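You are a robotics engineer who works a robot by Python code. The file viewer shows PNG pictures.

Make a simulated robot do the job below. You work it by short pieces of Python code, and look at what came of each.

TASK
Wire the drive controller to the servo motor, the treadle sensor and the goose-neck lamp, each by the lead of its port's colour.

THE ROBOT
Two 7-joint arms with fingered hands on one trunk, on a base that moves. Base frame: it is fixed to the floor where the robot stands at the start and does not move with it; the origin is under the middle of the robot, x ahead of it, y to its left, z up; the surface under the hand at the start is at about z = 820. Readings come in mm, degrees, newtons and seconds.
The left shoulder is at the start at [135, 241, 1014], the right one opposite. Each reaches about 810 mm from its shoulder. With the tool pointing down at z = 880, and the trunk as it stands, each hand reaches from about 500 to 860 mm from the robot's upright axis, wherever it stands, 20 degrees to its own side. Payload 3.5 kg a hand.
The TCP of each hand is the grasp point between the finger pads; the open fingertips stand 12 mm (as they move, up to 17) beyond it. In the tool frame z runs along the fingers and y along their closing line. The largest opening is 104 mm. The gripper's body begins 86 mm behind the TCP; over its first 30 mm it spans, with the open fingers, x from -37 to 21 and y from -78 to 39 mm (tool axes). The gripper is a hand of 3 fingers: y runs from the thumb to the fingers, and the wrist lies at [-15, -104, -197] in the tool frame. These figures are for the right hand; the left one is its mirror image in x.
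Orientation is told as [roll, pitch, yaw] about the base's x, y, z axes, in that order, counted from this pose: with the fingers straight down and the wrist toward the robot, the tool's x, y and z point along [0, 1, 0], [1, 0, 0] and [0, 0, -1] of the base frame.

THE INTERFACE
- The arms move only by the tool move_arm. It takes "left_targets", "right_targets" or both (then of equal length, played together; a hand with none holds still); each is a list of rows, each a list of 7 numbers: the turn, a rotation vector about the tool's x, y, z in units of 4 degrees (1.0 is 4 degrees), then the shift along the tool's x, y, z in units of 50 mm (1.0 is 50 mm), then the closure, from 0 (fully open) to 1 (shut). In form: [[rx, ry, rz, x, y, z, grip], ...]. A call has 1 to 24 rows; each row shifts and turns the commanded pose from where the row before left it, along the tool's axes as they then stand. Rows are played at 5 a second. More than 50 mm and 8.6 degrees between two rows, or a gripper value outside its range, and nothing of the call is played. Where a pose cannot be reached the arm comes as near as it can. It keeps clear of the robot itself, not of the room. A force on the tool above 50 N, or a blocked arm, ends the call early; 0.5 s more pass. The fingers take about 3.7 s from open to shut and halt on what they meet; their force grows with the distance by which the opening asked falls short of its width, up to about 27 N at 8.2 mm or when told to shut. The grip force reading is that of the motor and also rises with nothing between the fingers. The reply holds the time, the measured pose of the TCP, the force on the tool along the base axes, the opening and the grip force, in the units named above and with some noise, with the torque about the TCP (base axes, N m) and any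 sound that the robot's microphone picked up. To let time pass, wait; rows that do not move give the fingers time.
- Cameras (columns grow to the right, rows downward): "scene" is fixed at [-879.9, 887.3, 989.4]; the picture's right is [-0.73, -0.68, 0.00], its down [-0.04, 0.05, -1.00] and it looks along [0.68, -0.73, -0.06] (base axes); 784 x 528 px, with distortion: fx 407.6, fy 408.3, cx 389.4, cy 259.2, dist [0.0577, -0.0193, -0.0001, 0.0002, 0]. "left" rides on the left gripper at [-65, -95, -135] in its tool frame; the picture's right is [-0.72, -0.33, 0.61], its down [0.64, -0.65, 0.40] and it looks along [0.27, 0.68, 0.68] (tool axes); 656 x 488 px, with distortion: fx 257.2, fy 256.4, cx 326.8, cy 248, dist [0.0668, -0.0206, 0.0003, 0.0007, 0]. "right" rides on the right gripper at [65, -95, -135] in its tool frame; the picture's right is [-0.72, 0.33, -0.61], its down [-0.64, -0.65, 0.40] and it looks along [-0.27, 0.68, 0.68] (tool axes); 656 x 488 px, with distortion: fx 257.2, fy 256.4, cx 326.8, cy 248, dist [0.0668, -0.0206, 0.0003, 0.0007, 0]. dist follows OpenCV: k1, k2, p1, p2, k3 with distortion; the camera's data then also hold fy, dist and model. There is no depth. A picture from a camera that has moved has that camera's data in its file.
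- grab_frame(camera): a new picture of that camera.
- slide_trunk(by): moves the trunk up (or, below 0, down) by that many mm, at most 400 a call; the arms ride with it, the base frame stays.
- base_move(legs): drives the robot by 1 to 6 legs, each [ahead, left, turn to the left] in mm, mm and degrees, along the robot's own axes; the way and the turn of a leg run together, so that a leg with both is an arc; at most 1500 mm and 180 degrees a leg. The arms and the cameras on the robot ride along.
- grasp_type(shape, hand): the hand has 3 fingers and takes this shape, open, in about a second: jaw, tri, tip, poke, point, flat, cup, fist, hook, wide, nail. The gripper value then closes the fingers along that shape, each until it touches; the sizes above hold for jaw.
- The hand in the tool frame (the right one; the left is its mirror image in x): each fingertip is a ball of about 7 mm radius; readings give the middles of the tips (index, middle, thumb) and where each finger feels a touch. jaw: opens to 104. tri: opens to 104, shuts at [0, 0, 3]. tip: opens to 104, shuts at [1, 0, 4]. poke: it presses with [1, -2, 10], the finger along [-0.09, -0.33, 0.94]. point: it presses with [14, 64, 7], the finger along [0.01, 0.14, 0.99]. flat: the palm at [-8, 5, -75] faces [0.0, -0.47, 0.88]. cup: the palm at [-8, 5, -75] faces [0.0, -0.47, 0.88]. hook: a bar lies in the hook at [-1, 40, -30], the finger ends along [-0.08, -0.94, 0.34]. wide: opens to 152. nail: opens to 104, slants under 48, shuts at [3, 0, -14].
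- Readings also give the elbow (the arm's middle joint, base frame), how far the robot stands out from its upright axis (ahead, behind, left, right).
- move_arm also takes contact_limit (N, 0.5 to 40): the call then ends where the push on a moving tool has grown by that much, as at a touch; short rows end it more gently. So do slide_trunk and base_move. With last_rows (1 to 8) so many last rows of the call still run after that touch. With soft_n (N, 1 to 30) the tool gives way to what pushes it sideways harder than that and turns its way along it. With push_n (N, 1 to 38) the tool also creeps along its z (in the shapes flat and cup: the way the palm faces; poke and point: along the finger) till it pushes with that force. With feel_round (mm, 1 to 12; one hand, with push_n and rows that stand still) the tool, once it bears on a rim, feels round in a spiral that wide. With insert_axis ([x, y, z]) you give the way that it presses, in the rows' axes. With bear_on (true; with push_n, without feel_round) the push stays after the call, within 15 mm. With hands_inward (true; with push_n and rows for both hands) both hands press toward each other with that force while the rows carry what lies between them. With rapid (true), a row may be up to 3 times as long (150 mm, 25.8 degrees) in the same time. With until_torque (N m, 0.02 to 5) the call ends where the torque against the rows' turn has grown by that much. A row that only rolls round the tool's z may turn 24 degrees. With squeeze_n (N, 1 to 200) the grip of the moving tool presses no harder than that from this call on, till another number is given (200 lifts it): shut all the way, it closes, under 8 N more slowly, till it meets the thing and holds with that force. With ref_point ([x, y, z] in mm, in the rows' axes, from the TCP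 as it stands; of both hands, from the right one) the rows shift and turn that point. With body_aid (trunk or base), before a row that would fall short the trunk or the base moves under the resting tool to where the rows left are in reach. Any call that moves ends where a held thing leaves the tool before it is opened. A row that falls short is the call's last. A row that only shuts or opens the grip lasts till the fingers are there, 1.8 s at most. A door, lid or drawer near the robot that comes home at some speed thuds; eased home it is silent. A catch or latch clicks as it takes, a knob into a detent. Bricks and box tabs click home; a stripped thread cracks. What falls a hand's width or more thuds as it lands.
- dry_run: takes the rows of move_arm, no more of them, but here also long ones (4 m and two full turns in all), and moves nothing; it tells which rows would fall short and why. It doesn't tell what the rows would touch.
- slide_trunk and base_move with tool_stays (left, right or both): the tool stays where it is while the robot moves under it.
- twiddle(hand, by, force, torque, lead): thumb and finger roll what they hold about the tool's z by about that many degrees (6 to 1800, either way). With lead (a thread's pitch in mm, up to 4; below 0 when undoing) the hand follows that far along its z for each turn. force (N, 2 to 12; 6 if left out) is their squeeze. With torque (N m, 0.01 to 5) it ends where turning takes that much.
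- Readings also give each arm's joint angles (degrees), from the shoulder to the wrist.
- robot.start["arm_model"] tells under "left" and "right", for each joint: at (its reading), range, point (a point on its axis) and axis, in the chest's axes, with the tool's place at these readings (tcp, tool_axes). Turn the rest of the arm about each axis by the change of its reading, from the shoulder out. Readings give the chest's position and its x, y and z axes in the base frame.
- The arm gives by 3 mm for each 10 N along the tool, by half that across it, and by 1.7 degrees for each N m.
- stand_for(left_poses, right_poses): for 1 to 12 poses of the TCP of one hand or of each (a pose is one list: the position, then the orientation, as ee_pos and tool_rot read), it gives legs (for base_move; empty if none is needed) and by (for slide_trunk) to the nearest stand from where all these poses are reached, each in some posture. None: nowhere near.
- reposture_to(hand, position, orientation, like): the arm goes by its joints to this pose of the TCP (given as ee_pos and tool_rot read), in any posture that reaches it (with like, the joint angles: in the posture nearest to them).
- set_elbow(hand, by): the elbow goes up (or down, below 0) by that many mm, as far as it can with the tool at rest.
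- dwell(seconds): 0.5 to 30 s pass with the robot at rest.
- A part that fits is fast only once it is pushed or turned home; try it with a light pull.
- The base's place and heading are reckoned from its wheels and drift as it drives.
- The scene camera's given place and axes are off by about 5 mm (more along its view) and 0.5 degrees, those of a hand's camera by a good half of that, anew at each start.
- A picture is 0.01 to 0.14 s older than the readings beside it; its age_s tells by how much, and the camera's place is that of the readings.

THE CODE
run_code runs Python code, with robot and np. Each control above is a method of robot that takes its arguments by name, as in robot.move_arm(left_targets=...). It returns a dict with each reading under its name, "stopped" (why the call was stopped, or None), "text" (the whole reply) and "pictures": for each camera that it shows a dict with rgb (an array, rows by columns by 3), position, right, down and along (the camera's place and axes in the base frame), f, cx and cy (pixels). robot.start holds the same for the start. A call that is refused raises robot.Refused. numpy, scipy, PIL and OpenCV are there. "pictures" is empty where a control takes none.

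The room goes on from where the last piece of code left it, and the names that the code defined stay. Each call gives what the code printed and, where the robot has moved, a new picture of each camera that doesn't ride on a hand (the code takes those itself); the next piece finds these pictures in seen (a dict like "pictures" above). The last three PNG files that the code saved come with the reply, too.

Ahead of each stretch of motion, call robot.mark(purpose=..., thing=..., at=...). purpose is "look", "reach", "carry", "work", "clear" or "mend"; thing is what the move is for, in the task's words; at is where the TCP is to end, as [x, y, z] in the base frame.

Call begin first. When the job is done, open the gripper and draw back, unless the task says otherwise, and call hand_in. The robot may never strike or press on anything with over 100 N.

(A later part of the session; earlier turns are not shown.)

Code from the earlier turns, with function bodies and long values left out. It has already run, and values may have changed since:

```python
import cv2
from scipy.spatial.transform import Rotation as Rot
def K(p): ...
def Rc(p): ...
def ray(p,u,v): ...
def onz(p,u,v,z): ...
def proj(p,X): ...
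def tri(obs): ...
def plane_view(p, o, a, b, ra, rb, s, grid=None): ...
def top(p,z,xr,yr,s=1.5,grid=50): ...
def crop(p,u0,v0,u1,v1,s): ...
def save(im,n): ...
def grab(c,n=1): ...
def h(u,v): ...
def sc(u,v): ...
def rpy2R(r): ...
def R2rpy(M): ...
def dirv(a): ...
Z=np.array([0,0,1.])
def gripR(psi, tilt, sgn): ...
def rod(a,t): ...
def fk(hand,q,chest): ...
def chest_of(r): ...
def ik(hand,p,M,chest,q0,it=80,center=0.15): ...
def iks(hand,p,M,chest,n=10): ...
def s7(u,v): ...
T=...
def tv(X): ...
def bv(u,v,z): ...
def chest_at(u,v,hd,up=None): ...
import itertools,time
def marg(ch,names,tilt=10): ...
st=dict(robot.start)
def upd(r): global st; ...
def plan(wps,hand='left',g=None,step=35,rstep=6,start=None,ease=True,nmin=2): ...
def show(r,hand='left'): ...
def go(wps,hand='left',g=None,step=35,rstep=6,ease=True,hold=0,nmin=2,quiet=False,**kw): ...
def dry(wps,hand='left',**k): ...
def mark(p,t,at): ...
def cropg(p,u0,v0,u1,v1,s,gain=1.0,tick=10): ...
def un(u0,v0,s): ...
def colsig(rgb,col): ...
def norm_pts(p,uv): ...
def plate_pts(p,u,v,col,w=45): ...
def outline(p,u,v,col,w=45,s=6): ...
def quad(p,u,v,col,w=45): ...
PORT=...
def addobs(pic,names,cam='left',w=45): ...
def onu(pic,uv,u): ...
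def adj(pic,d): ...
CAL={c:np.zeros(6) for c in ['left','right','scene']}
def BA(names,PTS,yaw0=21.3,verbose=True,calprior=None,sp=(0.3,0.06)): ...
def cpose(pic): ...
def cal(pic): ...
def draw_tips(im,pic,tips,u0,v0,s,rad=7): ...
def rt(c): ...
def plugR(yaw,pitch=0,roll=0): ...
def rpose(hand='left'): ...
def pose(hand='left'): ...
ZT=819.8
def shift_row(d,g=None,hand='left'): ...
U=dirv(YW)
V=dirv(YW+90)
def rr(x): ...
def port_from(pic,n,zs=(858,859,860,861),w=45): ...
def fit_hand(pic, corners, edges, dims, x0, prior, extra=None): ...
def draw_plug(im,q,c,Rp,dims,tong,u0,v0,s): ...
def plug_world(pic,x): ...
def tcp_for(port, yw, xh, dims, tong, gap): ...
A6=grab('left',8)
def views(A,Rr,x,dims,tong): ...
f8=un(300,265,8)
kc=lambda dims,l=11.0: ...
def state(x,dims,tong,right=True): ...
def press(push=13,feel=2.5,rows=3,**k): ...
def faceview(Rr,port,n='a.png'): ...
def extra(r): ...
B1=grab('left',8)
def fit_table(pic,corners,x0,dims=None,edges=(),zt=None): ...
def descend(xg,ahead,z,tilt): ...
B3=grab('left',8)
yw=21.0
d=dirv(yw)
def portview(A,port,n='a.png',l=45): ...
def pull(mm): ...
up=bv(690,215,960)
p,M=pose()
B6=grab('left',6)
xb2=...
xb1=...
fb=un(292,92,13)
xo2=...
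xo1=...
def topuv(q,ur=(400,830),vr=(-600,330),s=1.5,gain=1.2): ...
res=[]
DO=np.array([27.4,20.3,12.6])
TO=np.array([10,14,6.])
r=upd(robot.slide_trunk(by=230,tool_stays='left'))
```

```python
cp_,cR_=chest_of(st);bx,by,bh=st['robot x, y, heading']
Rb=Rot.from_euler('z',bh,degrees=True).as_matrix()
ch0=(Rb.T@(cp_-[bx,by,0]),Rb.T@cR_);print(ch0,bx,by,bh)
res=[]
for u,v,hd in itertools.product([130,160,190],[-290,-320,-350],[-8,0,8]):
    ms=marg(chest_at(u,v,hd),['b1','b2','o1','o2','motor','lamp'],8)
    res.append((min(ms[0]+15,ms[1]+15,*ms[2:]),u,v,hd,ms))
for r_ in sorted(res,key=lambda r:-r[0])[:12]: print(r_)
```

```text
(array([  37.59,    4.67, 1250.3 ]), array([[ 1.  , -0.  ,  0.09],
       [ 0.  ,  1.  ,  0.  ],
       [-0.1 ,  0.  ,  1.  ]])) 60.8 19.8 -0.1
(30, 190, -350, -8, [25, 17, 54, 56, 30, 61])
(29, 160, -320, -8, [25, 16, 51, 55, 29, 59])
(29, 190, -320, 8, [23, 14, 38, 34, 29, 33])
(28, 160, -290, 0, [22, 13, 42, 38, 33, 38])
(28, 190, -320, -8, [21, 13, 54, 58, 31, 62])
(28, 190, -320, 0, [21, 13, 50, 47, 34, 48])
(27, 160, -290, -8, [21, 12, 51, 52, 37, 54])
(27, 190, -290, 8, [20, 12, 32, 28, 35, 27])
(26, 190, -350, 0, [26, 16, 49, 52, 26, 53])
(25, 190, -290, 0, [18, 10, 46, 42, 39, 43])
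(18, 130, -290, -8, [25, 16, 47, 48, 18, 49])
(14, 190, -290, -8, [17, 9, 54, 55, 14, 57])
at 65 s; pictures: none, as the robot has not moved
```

```python
bnew=bv(180,-320,0);dR=Rot.from_euler('z',-3.9,degrees=True).as_matrix()
Mo=gripR(-12,9,1);ph=T['o1'][0]+[-12,8,110]
pre=np.array([bx,by,0])+dR.T@(ph-bnew);print(pre,dry([(pre,dR.T@Mo)]))
r=go([(pre,dR.T@Mo)],g=0.63,step=35)
if not r['stopped']:
    r=upd(robot.base_move(legs=[[231,-245,-3.9]]));show(r);print(r['robot x, y, heading'])
C1=grab('left',6);RC=grab('right',6)
save(cropg(C1,0,0,656,488,2,1.1),'a.png');save(cropg(RC,0,0,656,488,2,1.1),'b.png')
u0,v0=(proj(cal(C1),np.r_[xo1[:2],826])-35).astype(int);print(u0,v0)
save(cropg(C1,u0,v0,u0+70,v0+70,10,1.1),'c.png')
```

```text
[553.79 192.66 942.  ] every row is in reach
left fingertips at the last pose, as now bent (base frame): [[544.0, 169.0, 938.0], [560.0, 165.0, 941.0], [557.0, 219.0, 940.0]]
stopped None t 67.6
   left_ee_pos [553.9, 192.1, 942.9]
   left_tool_rot [9.1, 0.1, -98.1]
   left_ft_force [-0.1, -0.1, 0.1]
   left_ft_torque [-0.01, 0.02, 0.01]
   left_opening 35.7
   left_finger_force 0.0
   left_fingertips [[-6.0, 25.6, 4.2], [10.0, 26.0, 4.1], [0.3, -27.9, 3.5]]
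   left_joint angles [89.2, 46.9, -101.4, 90.6, 118.1, -48.9, -72.7]
   left_elbow [343.0, 466.6, 1219.0]
   left joints allow a turn about the tool's z of [130.0, -30.0]
   uvz [585.92 -20.18 942.9 ]
stopped None t 70.2
   left_ee_pos [778.9, -94.5, 943.4]
   left_tool_rot [9.1, 0.0, -102.0]
   left_ft_force [-0.5, 0.3, 0.0]
   left_ft_torque [-0.02, -0.01, -0.01]
   left_opening 35.7
   left_finger_force 0.0
   left_fingertips [[-6.0, 25.6, 4.2], [10.0, 26.0, 4.1], [0.3, -27.9, 3.5]]
   left_joint angles [89.2, 47.0, -101.3, 90.6, 118.1, -48.9, -72.8]
   left_elbow [588.2, 191.0, 1219.9]
   uvz [ 692.66 -368.57  943.4 ]
[276.4, -224.9, -4.2]
365 296
at 70 s; pictures: scene, a.png, b.png, c.png
```

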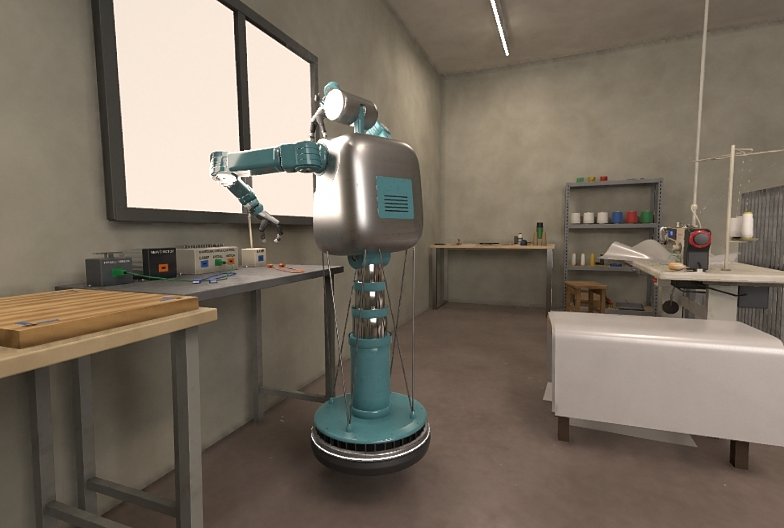

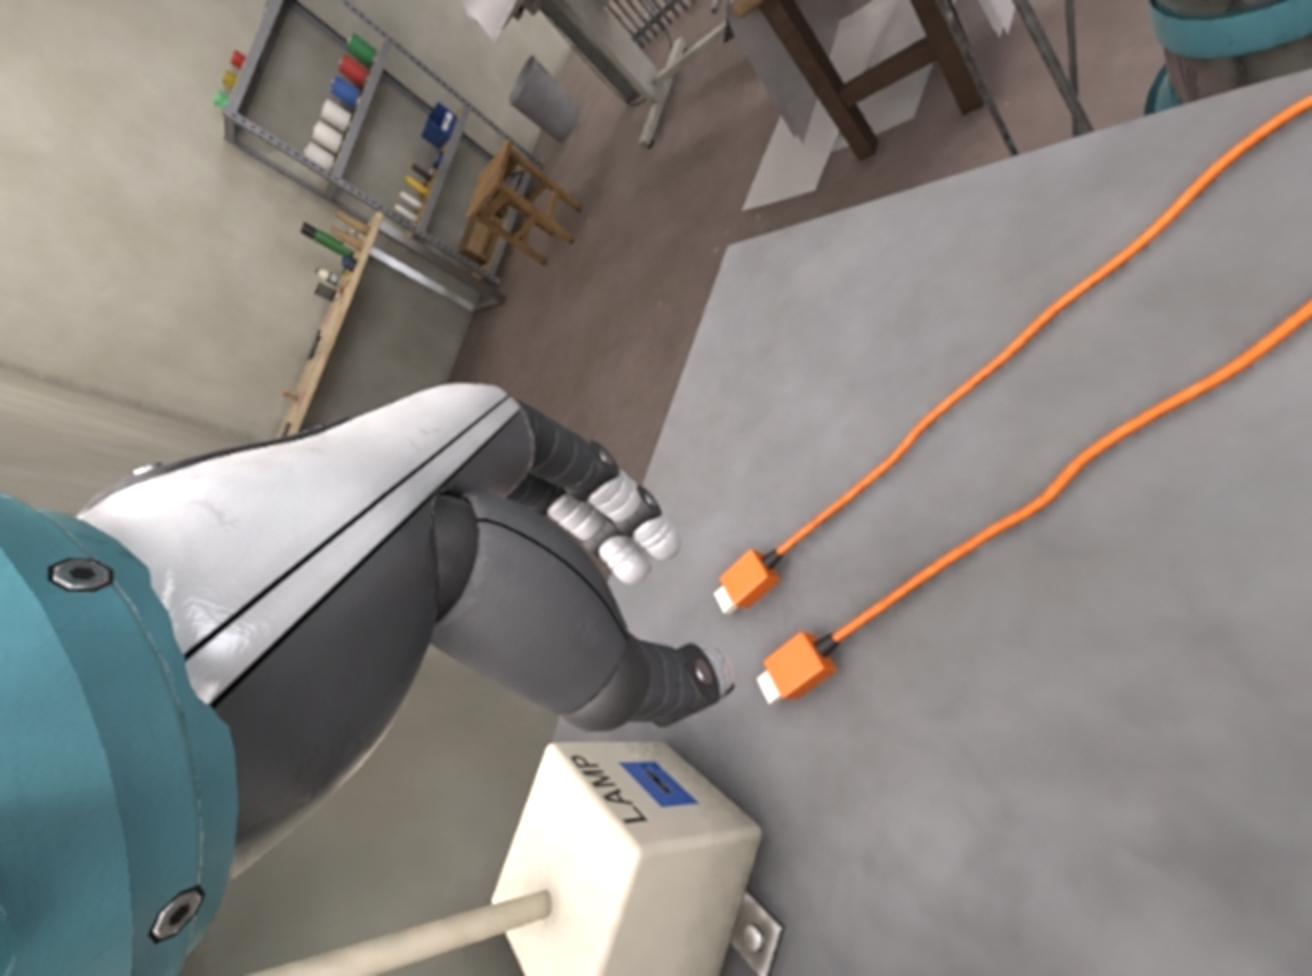

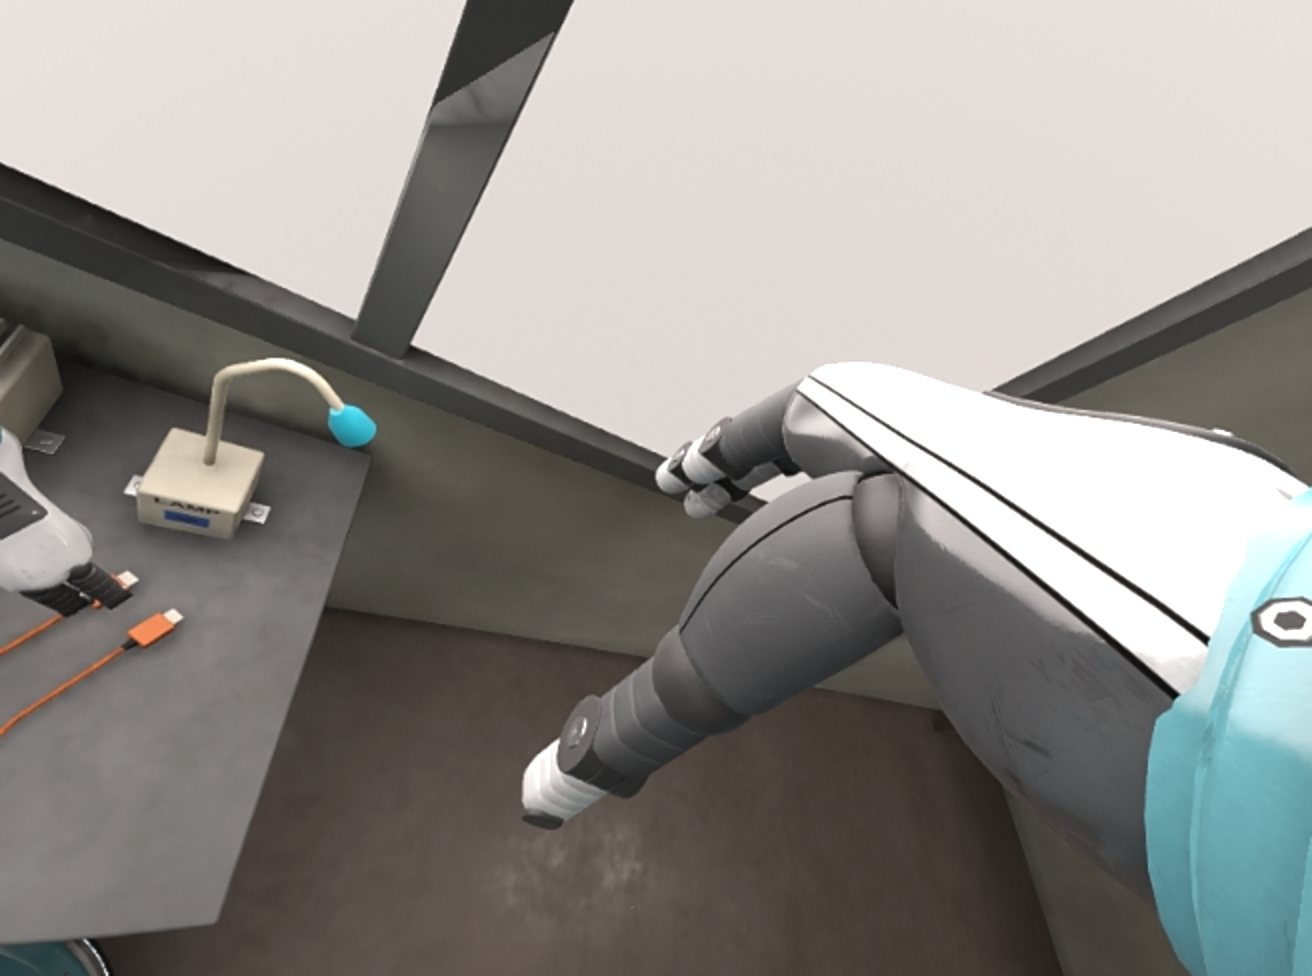

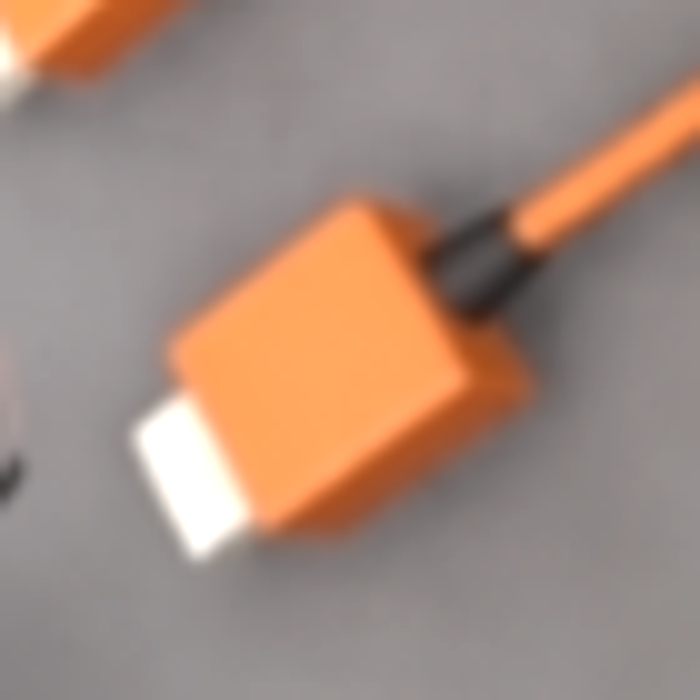

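```python
fb=un(365,296,10)
cs={(-1,-1,1):fb(362,190),(-1,1,1):fb(475,380),(1,-1,1):fb(160,352),(1,1,1):fb(262,538),(1,1,-1):fb(342,545),(-1,1,-1):fb(542,392)}
fit_table(C1,cs,xo1);cs[kc(DO)]=fb(527,233)
x=fit_table(C1,cs,xo1[:3],DO);xo1=x
for uv in [fb(128,435),fb(198,565)]: print(plugR(x[2]).T@(onz(cal(C1),*uv,ZT+6.3+3)-np.r_[x[:2],ZT]))
port_from(C1,'lamp',zs=(858,))
TILT=9
def approach(x,dims,tong,ahead=5.2,z=831):
    pg=np.r_[x[:2],z]-ahead*dirv(x[2]);Mg=gripR(x[2],TILT,1)
    if np.linalg.norm(pose()[0]-pg)>45: go([(pg+26*Z,Mg)],step=22,quiet=True)
    A=descend(x,ahead,z,TILT)
    c=np.r_[x[:2],ZT+dims[2]/2]
    save(np.hstack([cropg(A,295,255,385,345,8,1.2),draw_plug(cropg(A,295,255,385,345,8,1.2),cal(A),c,plugR(x[2]),dims,tong,295,255,8)]),'b.png')
    print(plugR(x[2]).T@(c-cpose(A)[0]));return A
C2=approach(x,DO,TO)
```

```text
on table [ 805.11 -103.73  -12.95   27.97   20.67   13.33] res [-0.34  0.21 -0.07 -0.15  0.33 -0.17  0.07  0.04 -0.4   0.1   0.42 -0.02]
on table [ 805.41 -103.9   -12.82] res [-0.37  0.73 -0.32 -0.02  0.76  0.04  0.35 -0.15 -0.55 -0.12 -0.23  0.03  0.46 -0.46]
[24.29 -7.5   9.3 ]
[23.86  7.17  9.3 ]
lamp 858 [ 793.3  -422.94   21.09   35.79   25.64] 0.05
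stopped None t 73.6
   left_ee_pos [800.8, -102.8, 834.5]
   left_tool_rot [9.1, -0.2, -102.5]
   left_ft_force [-0.9, -1.1, 1.8]
   left_ft_torque [-0.01, 0.0, 0.01]
   left_opening 36.0
   left_finger_force 0.1
   left_fingertips [[-6.0, 25.6, 4.2], [10.0, 26.0, 4.1], [0.3, -27.9, 3.5]]
   left_touch [[-9.9, 28.5, 12.4], None, None]
   left_joint angles [74.8, 36.7, -98.6, 70.6, 121.1, -45.9, -88.4]
   left_elbow [599.9, 150.4, 1153.9]
   left joints allow a turn about the tool's z of [110.0, -30.0]
   uvz [ 710.1  -384.19  834.5 ]
[ 800.55 -101.42  832.97] [   9.17    0.01 -102.63] aim [ 800.34 -102.75  831.  ]
[ 5.29 -1.34 -6.87]
at 74 s; pictures: scene, b.png
```

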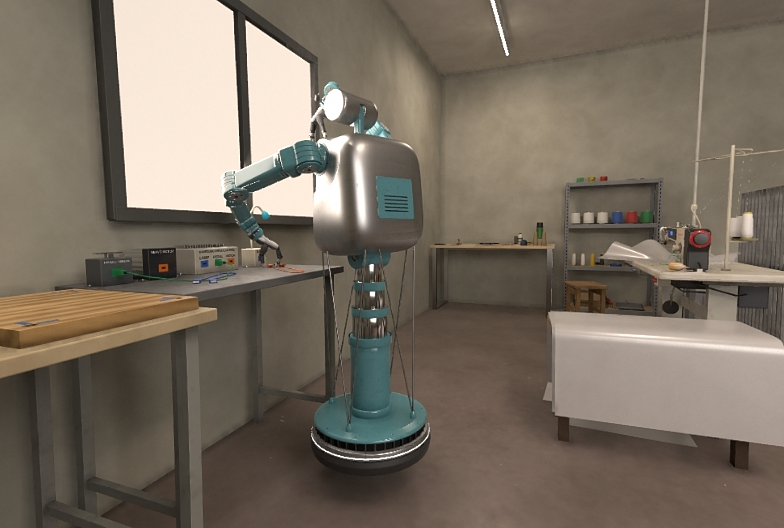

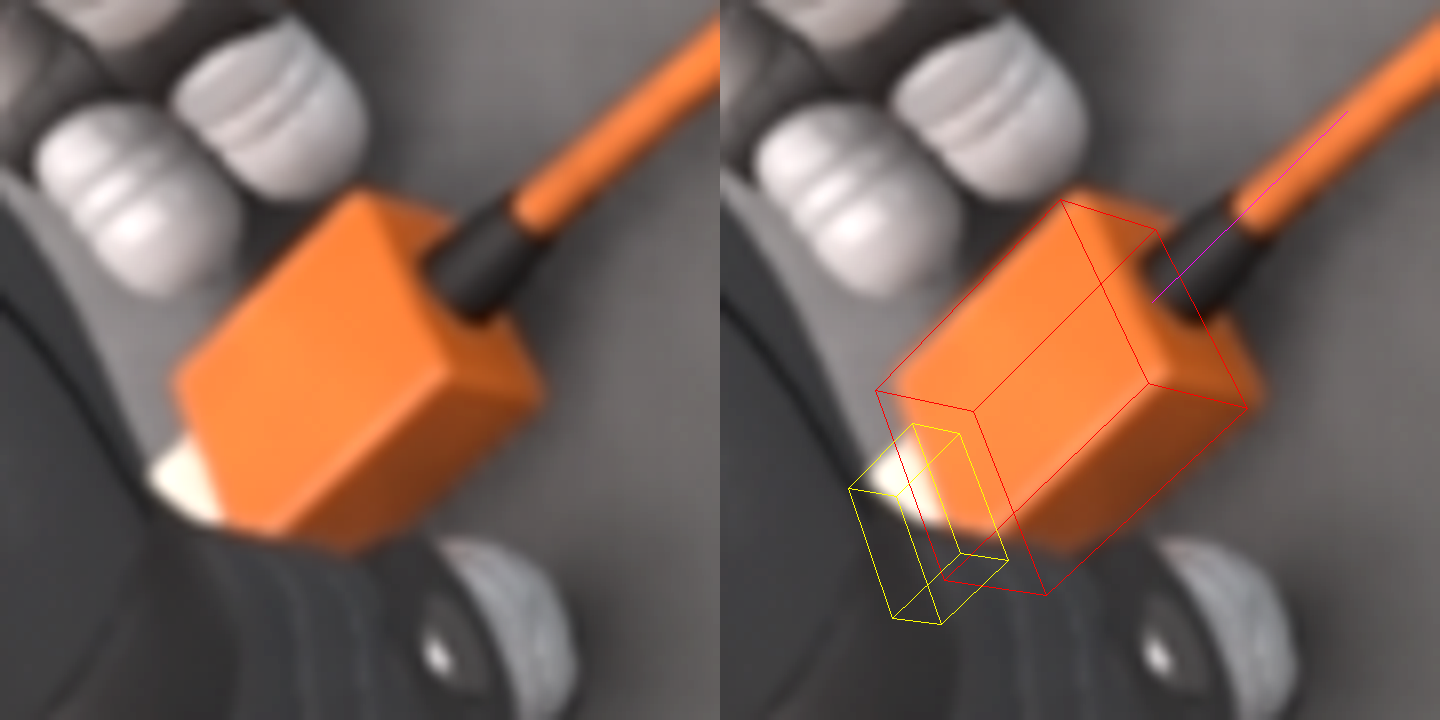

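```python
fc=un(295,255,8)
cs={(-1,-1,1):fc(358,180),(-1,1,1):fc(452,372),(1,-1,1):fc(165,382),(-1,1,-1):fc(552,397)}
fit_table(C2,cs,[*xo1,27,20,13],zt=820.2);cs[kc(DO)]=fc(531,214)
DO=np.array([27.8,20.4,12.8])
x=fit_table(C2,cs,xo1,DO,[((-1,1,1),(1,1,1),fc(282,532))],zt=820.2)
def grip(A,x,dims,ahead=5.3,sq=15,dz=0):
    e=plugR(x[2]).T@(np.r_[x[:2],ZT+dims[2]/2]-cpose(A)[0]);print('plug from tcp',e)
    sh=np.array([e[0]-ahead,e[1]-0.5,dz]);rows=[]
    if abs(sh[0])>0.9 or abs(sh[1])>2.5 or dz: rows=[shift_row(plugR(x[2])@sh)]
    rows+=[shift_row([0,0,0],1.0),shift_row([0,0,0]),shift_row([0,0,0])]
    r=upd(robot.move_arm(left_targets=rows,squeeze_n=sq));show(r)
    return all(t is not None for t in r.get('left_touch',[None])) and r['left_opening']>dims[1]-8
ok=grip(C2,x,DO)
C3,_=state(np.array([5.3,.5,-6.5,0,0,0]),DO,TO,False)
```

```text
on table [ 803.32 -102.62  -12.64   28.43   21.06   12.64] res [-0.02  0.07  0.06 -0.04 -0.04 -0.04 -0.    0.02]
on table [ 803.3  -102.48  -12.97] res [-0.09  0.78 -0.51  0.09  0.28 -0.02 -0.4   0.18  0.82 -0.94 -0.08]
plug from tcp [ 2.92 -0.42 -6.77]
stopped None t 75.5
   left_ee_pos [797.6, -102.9, 834.2]
   left_tool_rot [9.1, -0.1, -102.5]
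   left_ft_force [-0.2, -1.0, 0.9]
   left_mean force [-0.17, -0.06, 0.01]
   left_ft_torque [-0.06, -0.05, 0.0]
   left_opening 16.6
   left_finger_force 15.3
   left_fingertips [[-5.7, 14.7, 3.6], [10.9, 16.1, 3.8], [0.1, -14.7, 3.2]]
   left_touch [[-5.9, 11.0, 3.6], [10.6, 11.1, 4.1], [-0.3, -10.4, 3.5]]
   left_joint angles [74.8, 37.0, -98.9, 71.6, 120.6, -45.4, -87.7]
   left_elbow [598.3, 150.8, 1152.5]
   left joints allow a turn about the tool's z of [110.0, -30.0]
   uvz [ 707.08 -383.13  834.2 ]
  * right_mean force [-0.23, -0.04, 0.34]
tcp [ 707.09 -383.66  832.96] tip [ 731.67 -399.47  826.56] F uvz [-0.18  0.01  0.01]
at 76 s; pictures: scene, b.png
```

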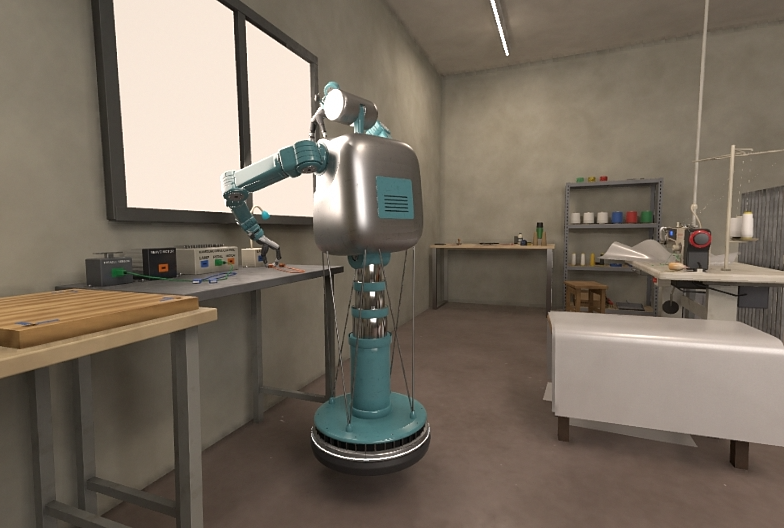

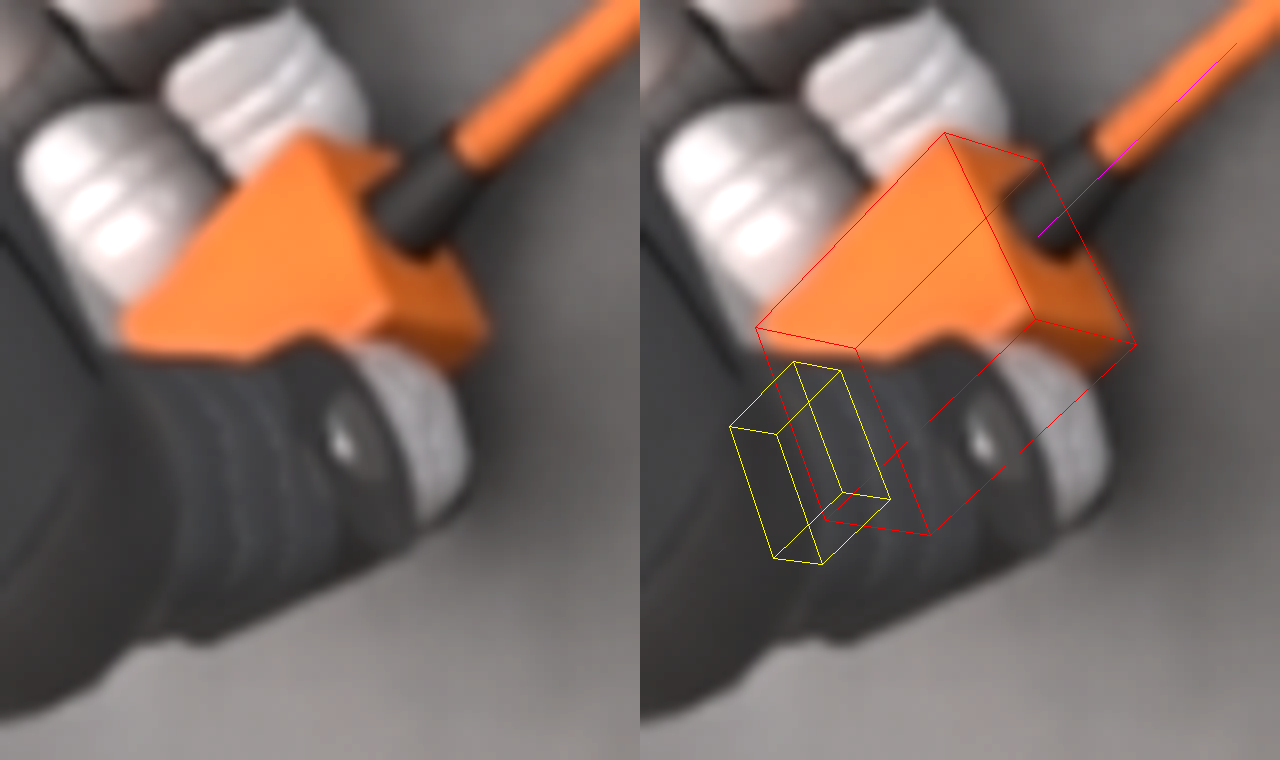

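```python
PORT['motor']=bv(792,88,858.3);yw=21.1;d=dirv(yw)
p,M=pose();Mi=gripR(yw,TILT,1);tgt=PORT['motor']-86*U+55*Z-8*V
wps=[(p+45*Z+10*V,M),(bv(722,-230,925),Mi),(tgt,Mi)]
t=dry(wps+[(PORT['motor']-10*U+7*Z,Mi)]);print(t)
if t.startswith('every'):
    mark('carry','orange lead to the servo motor',PORT['motor']-34*U+7*Z)
    r=go(wps,step=28,hold=1)
C4=grab('left',8);print(tv(cpose(C4)[0]),R2rpy(cpose(C4)[1]))
save(cropg(C4,0,0,656,488,2,1.2),'a.png')
views(C4,None,np.array([5.3,0,-6.5,0,0,0]),DO,TO)
ce=port_from(C4,'motor',zs=(857,858,859))
```

```text
every row is in reach
left fingertips at the last pose, as now bent (base frame): [[700.0, 348.0, 862.0], [716.0, 353.0, 865.0], [694.0, 379.0, 864.0]]
stopped None t 80.2
   left_ee_pos [632.3, 330.2, 914.7]
   left_tool_rot [8.5, 0.3, -68.9]
   left_ft_force [-0.8, 0.1, -0.3]
   left_ft_torque [-0.01, 0.02, 0.04]
   left_opening 16.1
   left_finger_force 14.7
   left_fingertips [[-5.7, 14.7, 3.6], [10.9, 16.1, 3.8], [0.1, -14.7, 3.2]]
   left_touch [[-5.9, 10.8, 4.2], [10.8, 11.5, 3.9], [0.4, -10.0, 2.3]]
   left_joint angles [81.4, 97.5, -105.4, 76.1, 142.7, -61.0, -113.2]
   left_elbow [358.6, 310.8, 1240.4]
   left joints allow a turn about the tool's z of [100.0, -90.0]
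   uvz [708.78  80.44 914.7 ]
[709.72  80.5  915.53] [  8.54   0.2  -69.07]
motor 857 [794.32  88.44  21.09  36.86  26.7 ] 0.06
motor 858 [793.4   88.92  21.09  36.67  26.56] 0.06
motor 859 [792.48  89.39  21.09  36.47  26.42] 0.06
at 80 s; pictures: scene, a.png, b.png
```

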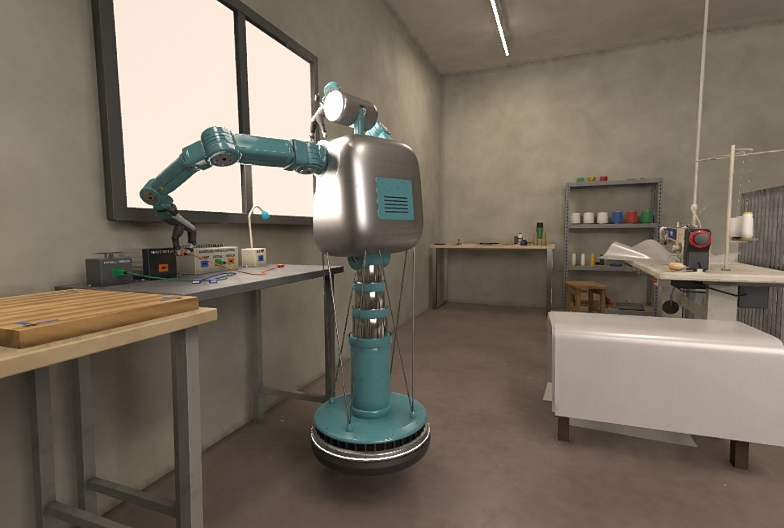

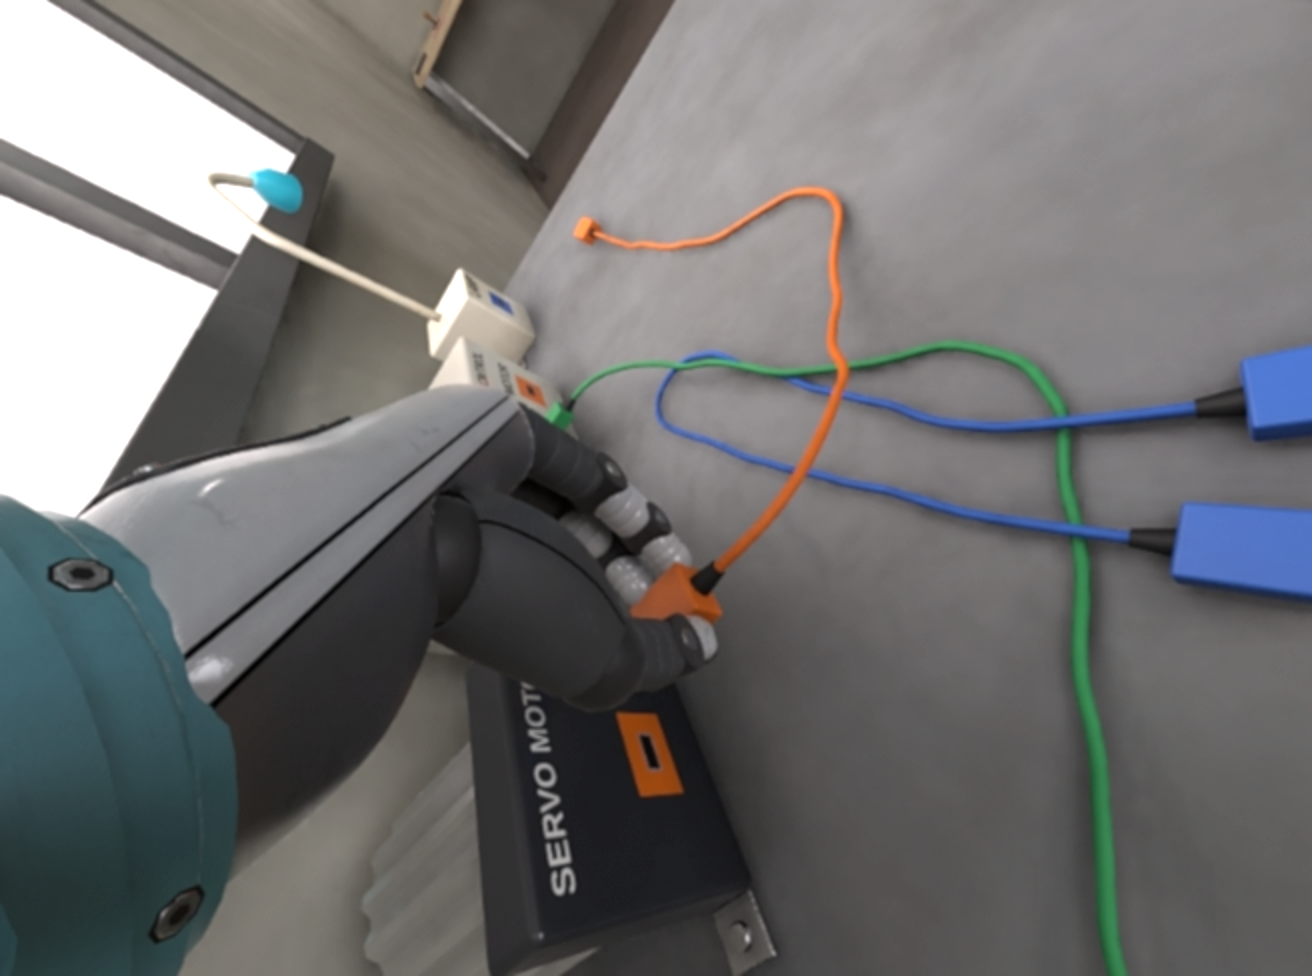

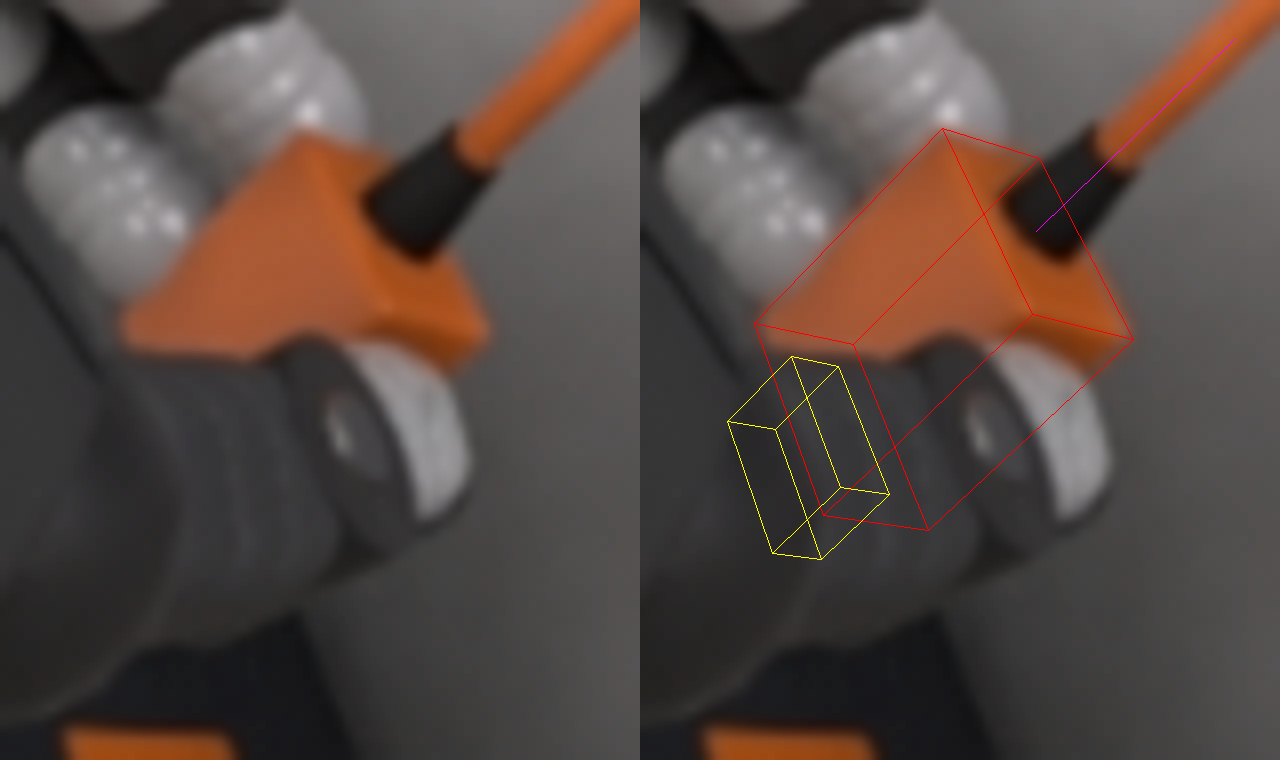

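```python
xh=fit_hand(C4,{(-1,-1,1):f8(303,126),(-1,1,1):f8(394,315),(-1,1,-1):f8(494,334),(1,-1,1):f8(115,326),kc(DO):f8(477,148)},[],DO,[5.3,-.4,-6.7,-.5,0,0],[1.5,.7,.7,1.5,1.5,1.5])
PORT['motor']=bv(792.8,89.2,858.6)
xh[5]*=0.5
tp=tcp_for(PORT['motor'],yw,xh,DO,TO,5);print(tv(tp[0]))
r=go([tp],step=14,hold=2)
C5,_=state(xh,DO,TO,False);portview(C5,PORT['motor'])
```

```text
in hand [ 5.41 -0.21 -6.88  0.35 -0.51 -0.68] sd [0.37 0.4  0.51 0.55 0.78 0.92] res [-0.65  0.54 -0.14 -0.48  0.06  0.65  0.07 -0.51  0.55 -0.3 ]
[758.43  89.4  865.43]
stopped None t 82.3
   left_ee_pos [673.1, 356.8, 865.1]
   left_tool_rot [9.8, 0.6, -69.6]
   left_ft_force [-0.3, 0.0, -0.5]
   left_mean force [0.47, -0.08, -0.23]
   left_ft_torque [0.03, 0.01, 0.0]
   left_opening 16.1
   left_finger_force 15.6
   left_fingertips [[-5.7, 14.7, 3.6], [10.9, 16.1, 3.8], [0.1, -14.7, 3.2]]
   left_touch [[-5.2, 11.3, 3.9], [11.4, 11.3, 4.1], [0.4, -9.7, 3.4]]
   left_joint angles [74.0, 81.4, -110.3, 52.5, 158.9, -63.0, -127.9]
   left_elbow [433.7, 297.6, 1209.4]
   left joints allow a turn about the tool's z of [70.0, -20.0]
   uvz [756.42  90.56 865.1 ]
  * right_mean force [-0.16, -0.32, -0.34]
tcp [758.    88.74 864.49] tip [787.42  88.41 857.86] F uvz [ 0.41 -0.24 -0.23]
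at 82 s; pictures: scene, b.png, a.png
```

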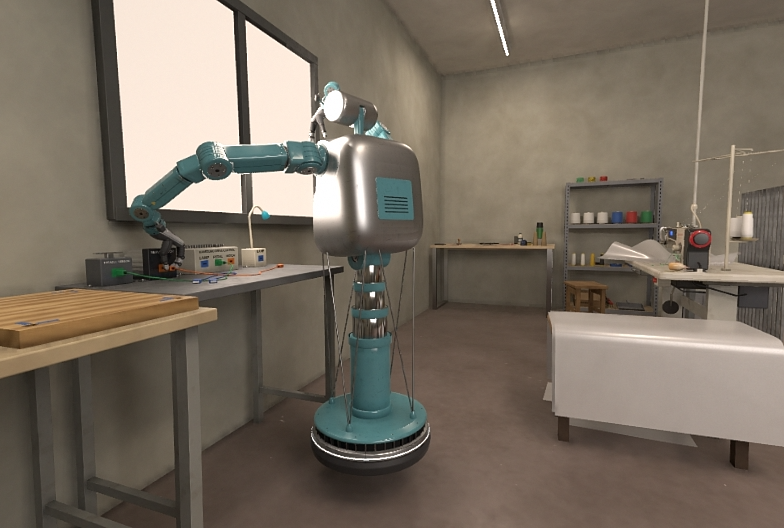

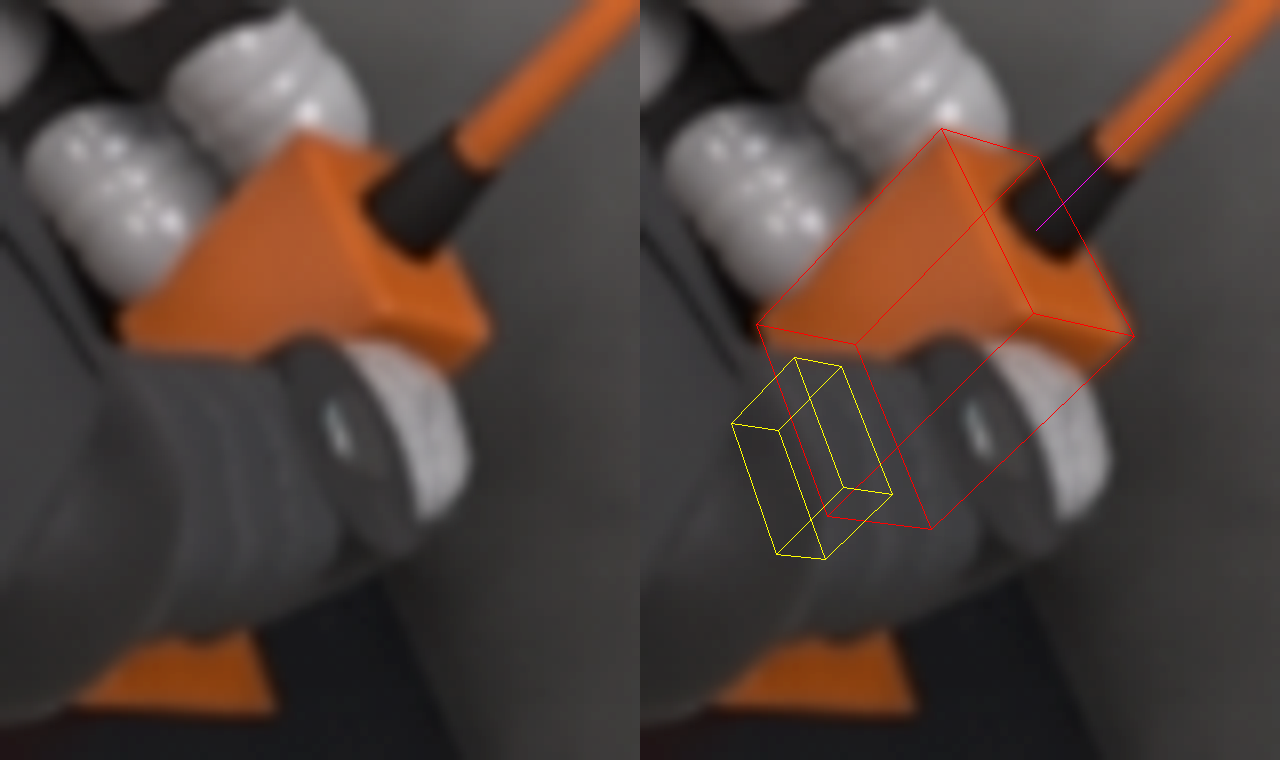

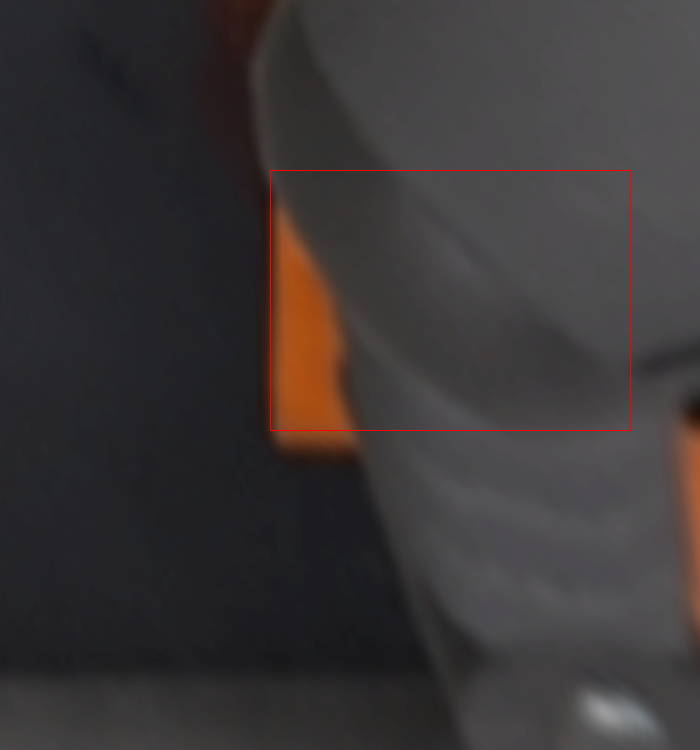

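```python
p,M=pose();t=dry([(p+28*d,M)]);print(t)
def insert(dv,dz,what,push=20):
    mark('work',what,pose()[0]+14*d)
    r=upd(robot.move_arm(left_targets=[shift_row(1.2*d+dv/2*V+dz/2*Z)]*2+[shift_row(1.2*d)]*4,contact_limit=4));extra(r);print(tv(pose()[0]),tv(np.array(r['left_ee_pos'])),tv(np.array(r['left_ft_force'])))
    return press(push=push,feel=2.5,squeeze_n=18)
if t.startswith('every'):
    r=insert(1.1,-0.2,'orange lead into the servo motor')
C6,_=state(xh,DO,TO,False);portview(C6,bv(791.7,89.5,857.8))
```

```text
every row is in reach
left fingertips at the last pose, as now bent (base frame): [[701.0, 350.0, 860.0], [717.0, 355.0, 863.0], [695.0, 381.0, 862.0]]
['time_s: 83.8']
[764.85  90.63 865.44] [763.16  90.54 864.5 ] [-2.99 -1.63  0.5 ]
stopped stopped in row 3 (left hand): it sank and bears again, or is held from two sides; the commanded pose is now the measured one t 88.0
   left_ee_pos [687.6, 363.1, 866.7]
   left_tool_rot [6.2, -0.5, -70.6]
   left_ft_force [-5.0, -3.1, 1.0]
   left_mean force [-5.99, -3.87, 0.26]
   left_ft_torque [-0.01, 0.0, 0.02]
   left_opening 14.5
   left_finger_force 18.4
   left_fingertips [[-5.7, 14.7, 3.6], [9.8, 15.2, 3.0], [-0.8, -15.1, 3.0]]
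   left_touch [[-5.9, 11.5, 4.0], [9.7, 9.5, 3.1], [-1.0, -9.9, 2.7]]
   left_joint angles [64.6, 71.8, -97.1, 33.4, 155.2, -76.2, -127.1]
   left_elbow [470.8, 276.1, 1177.9]
   left joints allow a turn about the tool's z of [10.0, -30.0]
   uvz [772.21  91.22 866.7 ]
  * right_mean force [0.03, -0.03, -0.01]
  * the left tool went since the first touch [6.9, 3.3, 1.4]
  * heard snap
  * stopped in row 3 (left hand) it sank and bears again, or is held from two sides; the commanded pose is now the measured one
['time_s: 88.0', "left joints allow a turn about the tool's z of: [10.0, -30.0]", 'the left tool went since the first touch: [6.9, 3.3, 1.4]', 'heard: snap', 'stopped in row 3 (left hand): it sank and bears again, or is held from two sides; the commanded pose is now the measured one']
tcp [773.51  91.3  866.35] tip [802.43  90.29 857.87] F uvz [-6.98 -1.45  0.26]
at 88 s; pictures: scene, b.png, a.png
```

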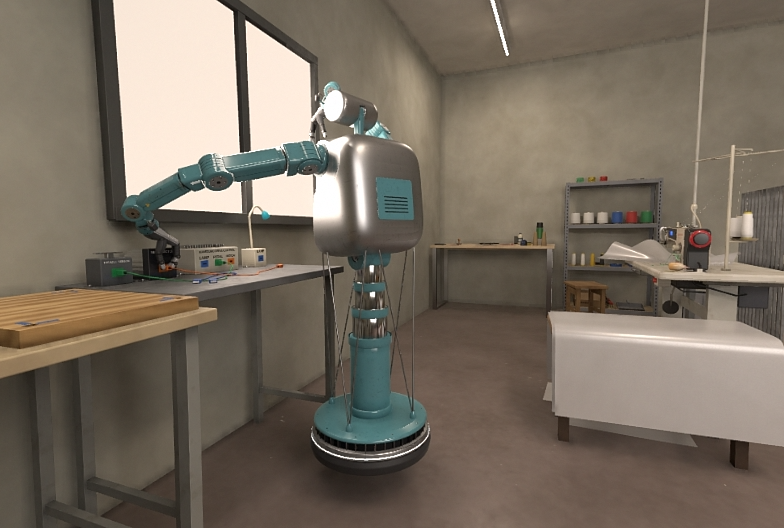

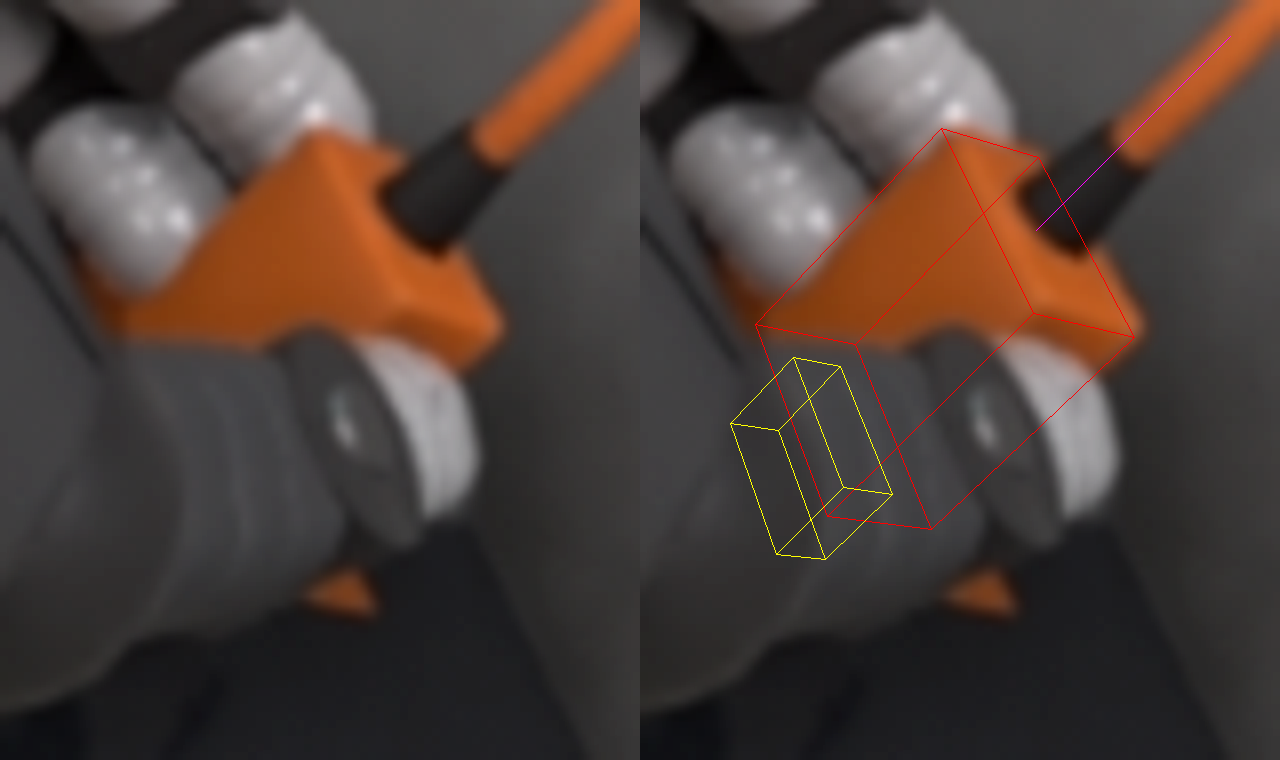

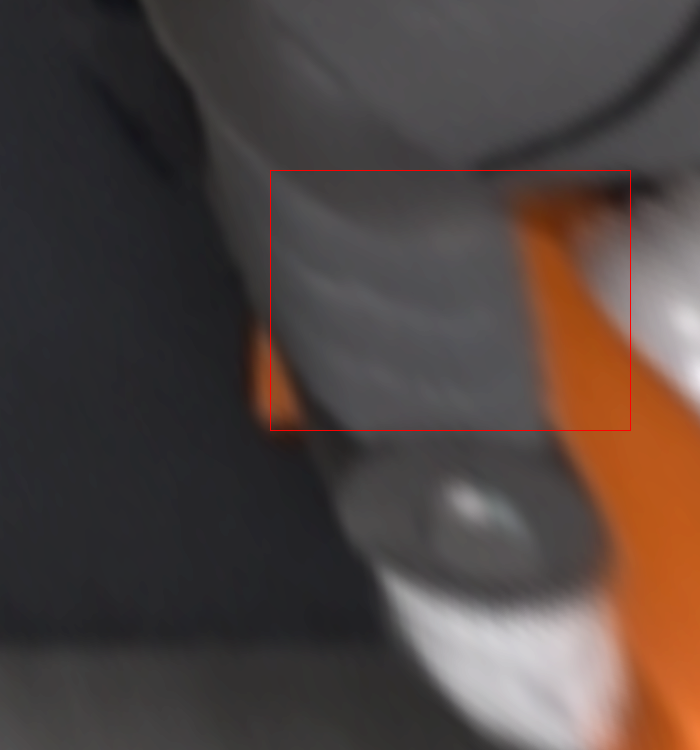

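```python
r=pull(5)
C7=grab('left',6);RC=grab('right',6)
save(topuv(cal(C7)),'a.png');save(topuv(adj(RC,CAL['right']),(550,830),(-560,-280),3),'b.png')
```

```text
['time_s: 89.1']
F [ 3.9   0.55 -0.41] [ 5.32  0.73 -0.3 ] tcp [769.9   90.3  865.55]
at 89 s; pictures: scene, a.png, b.png
```

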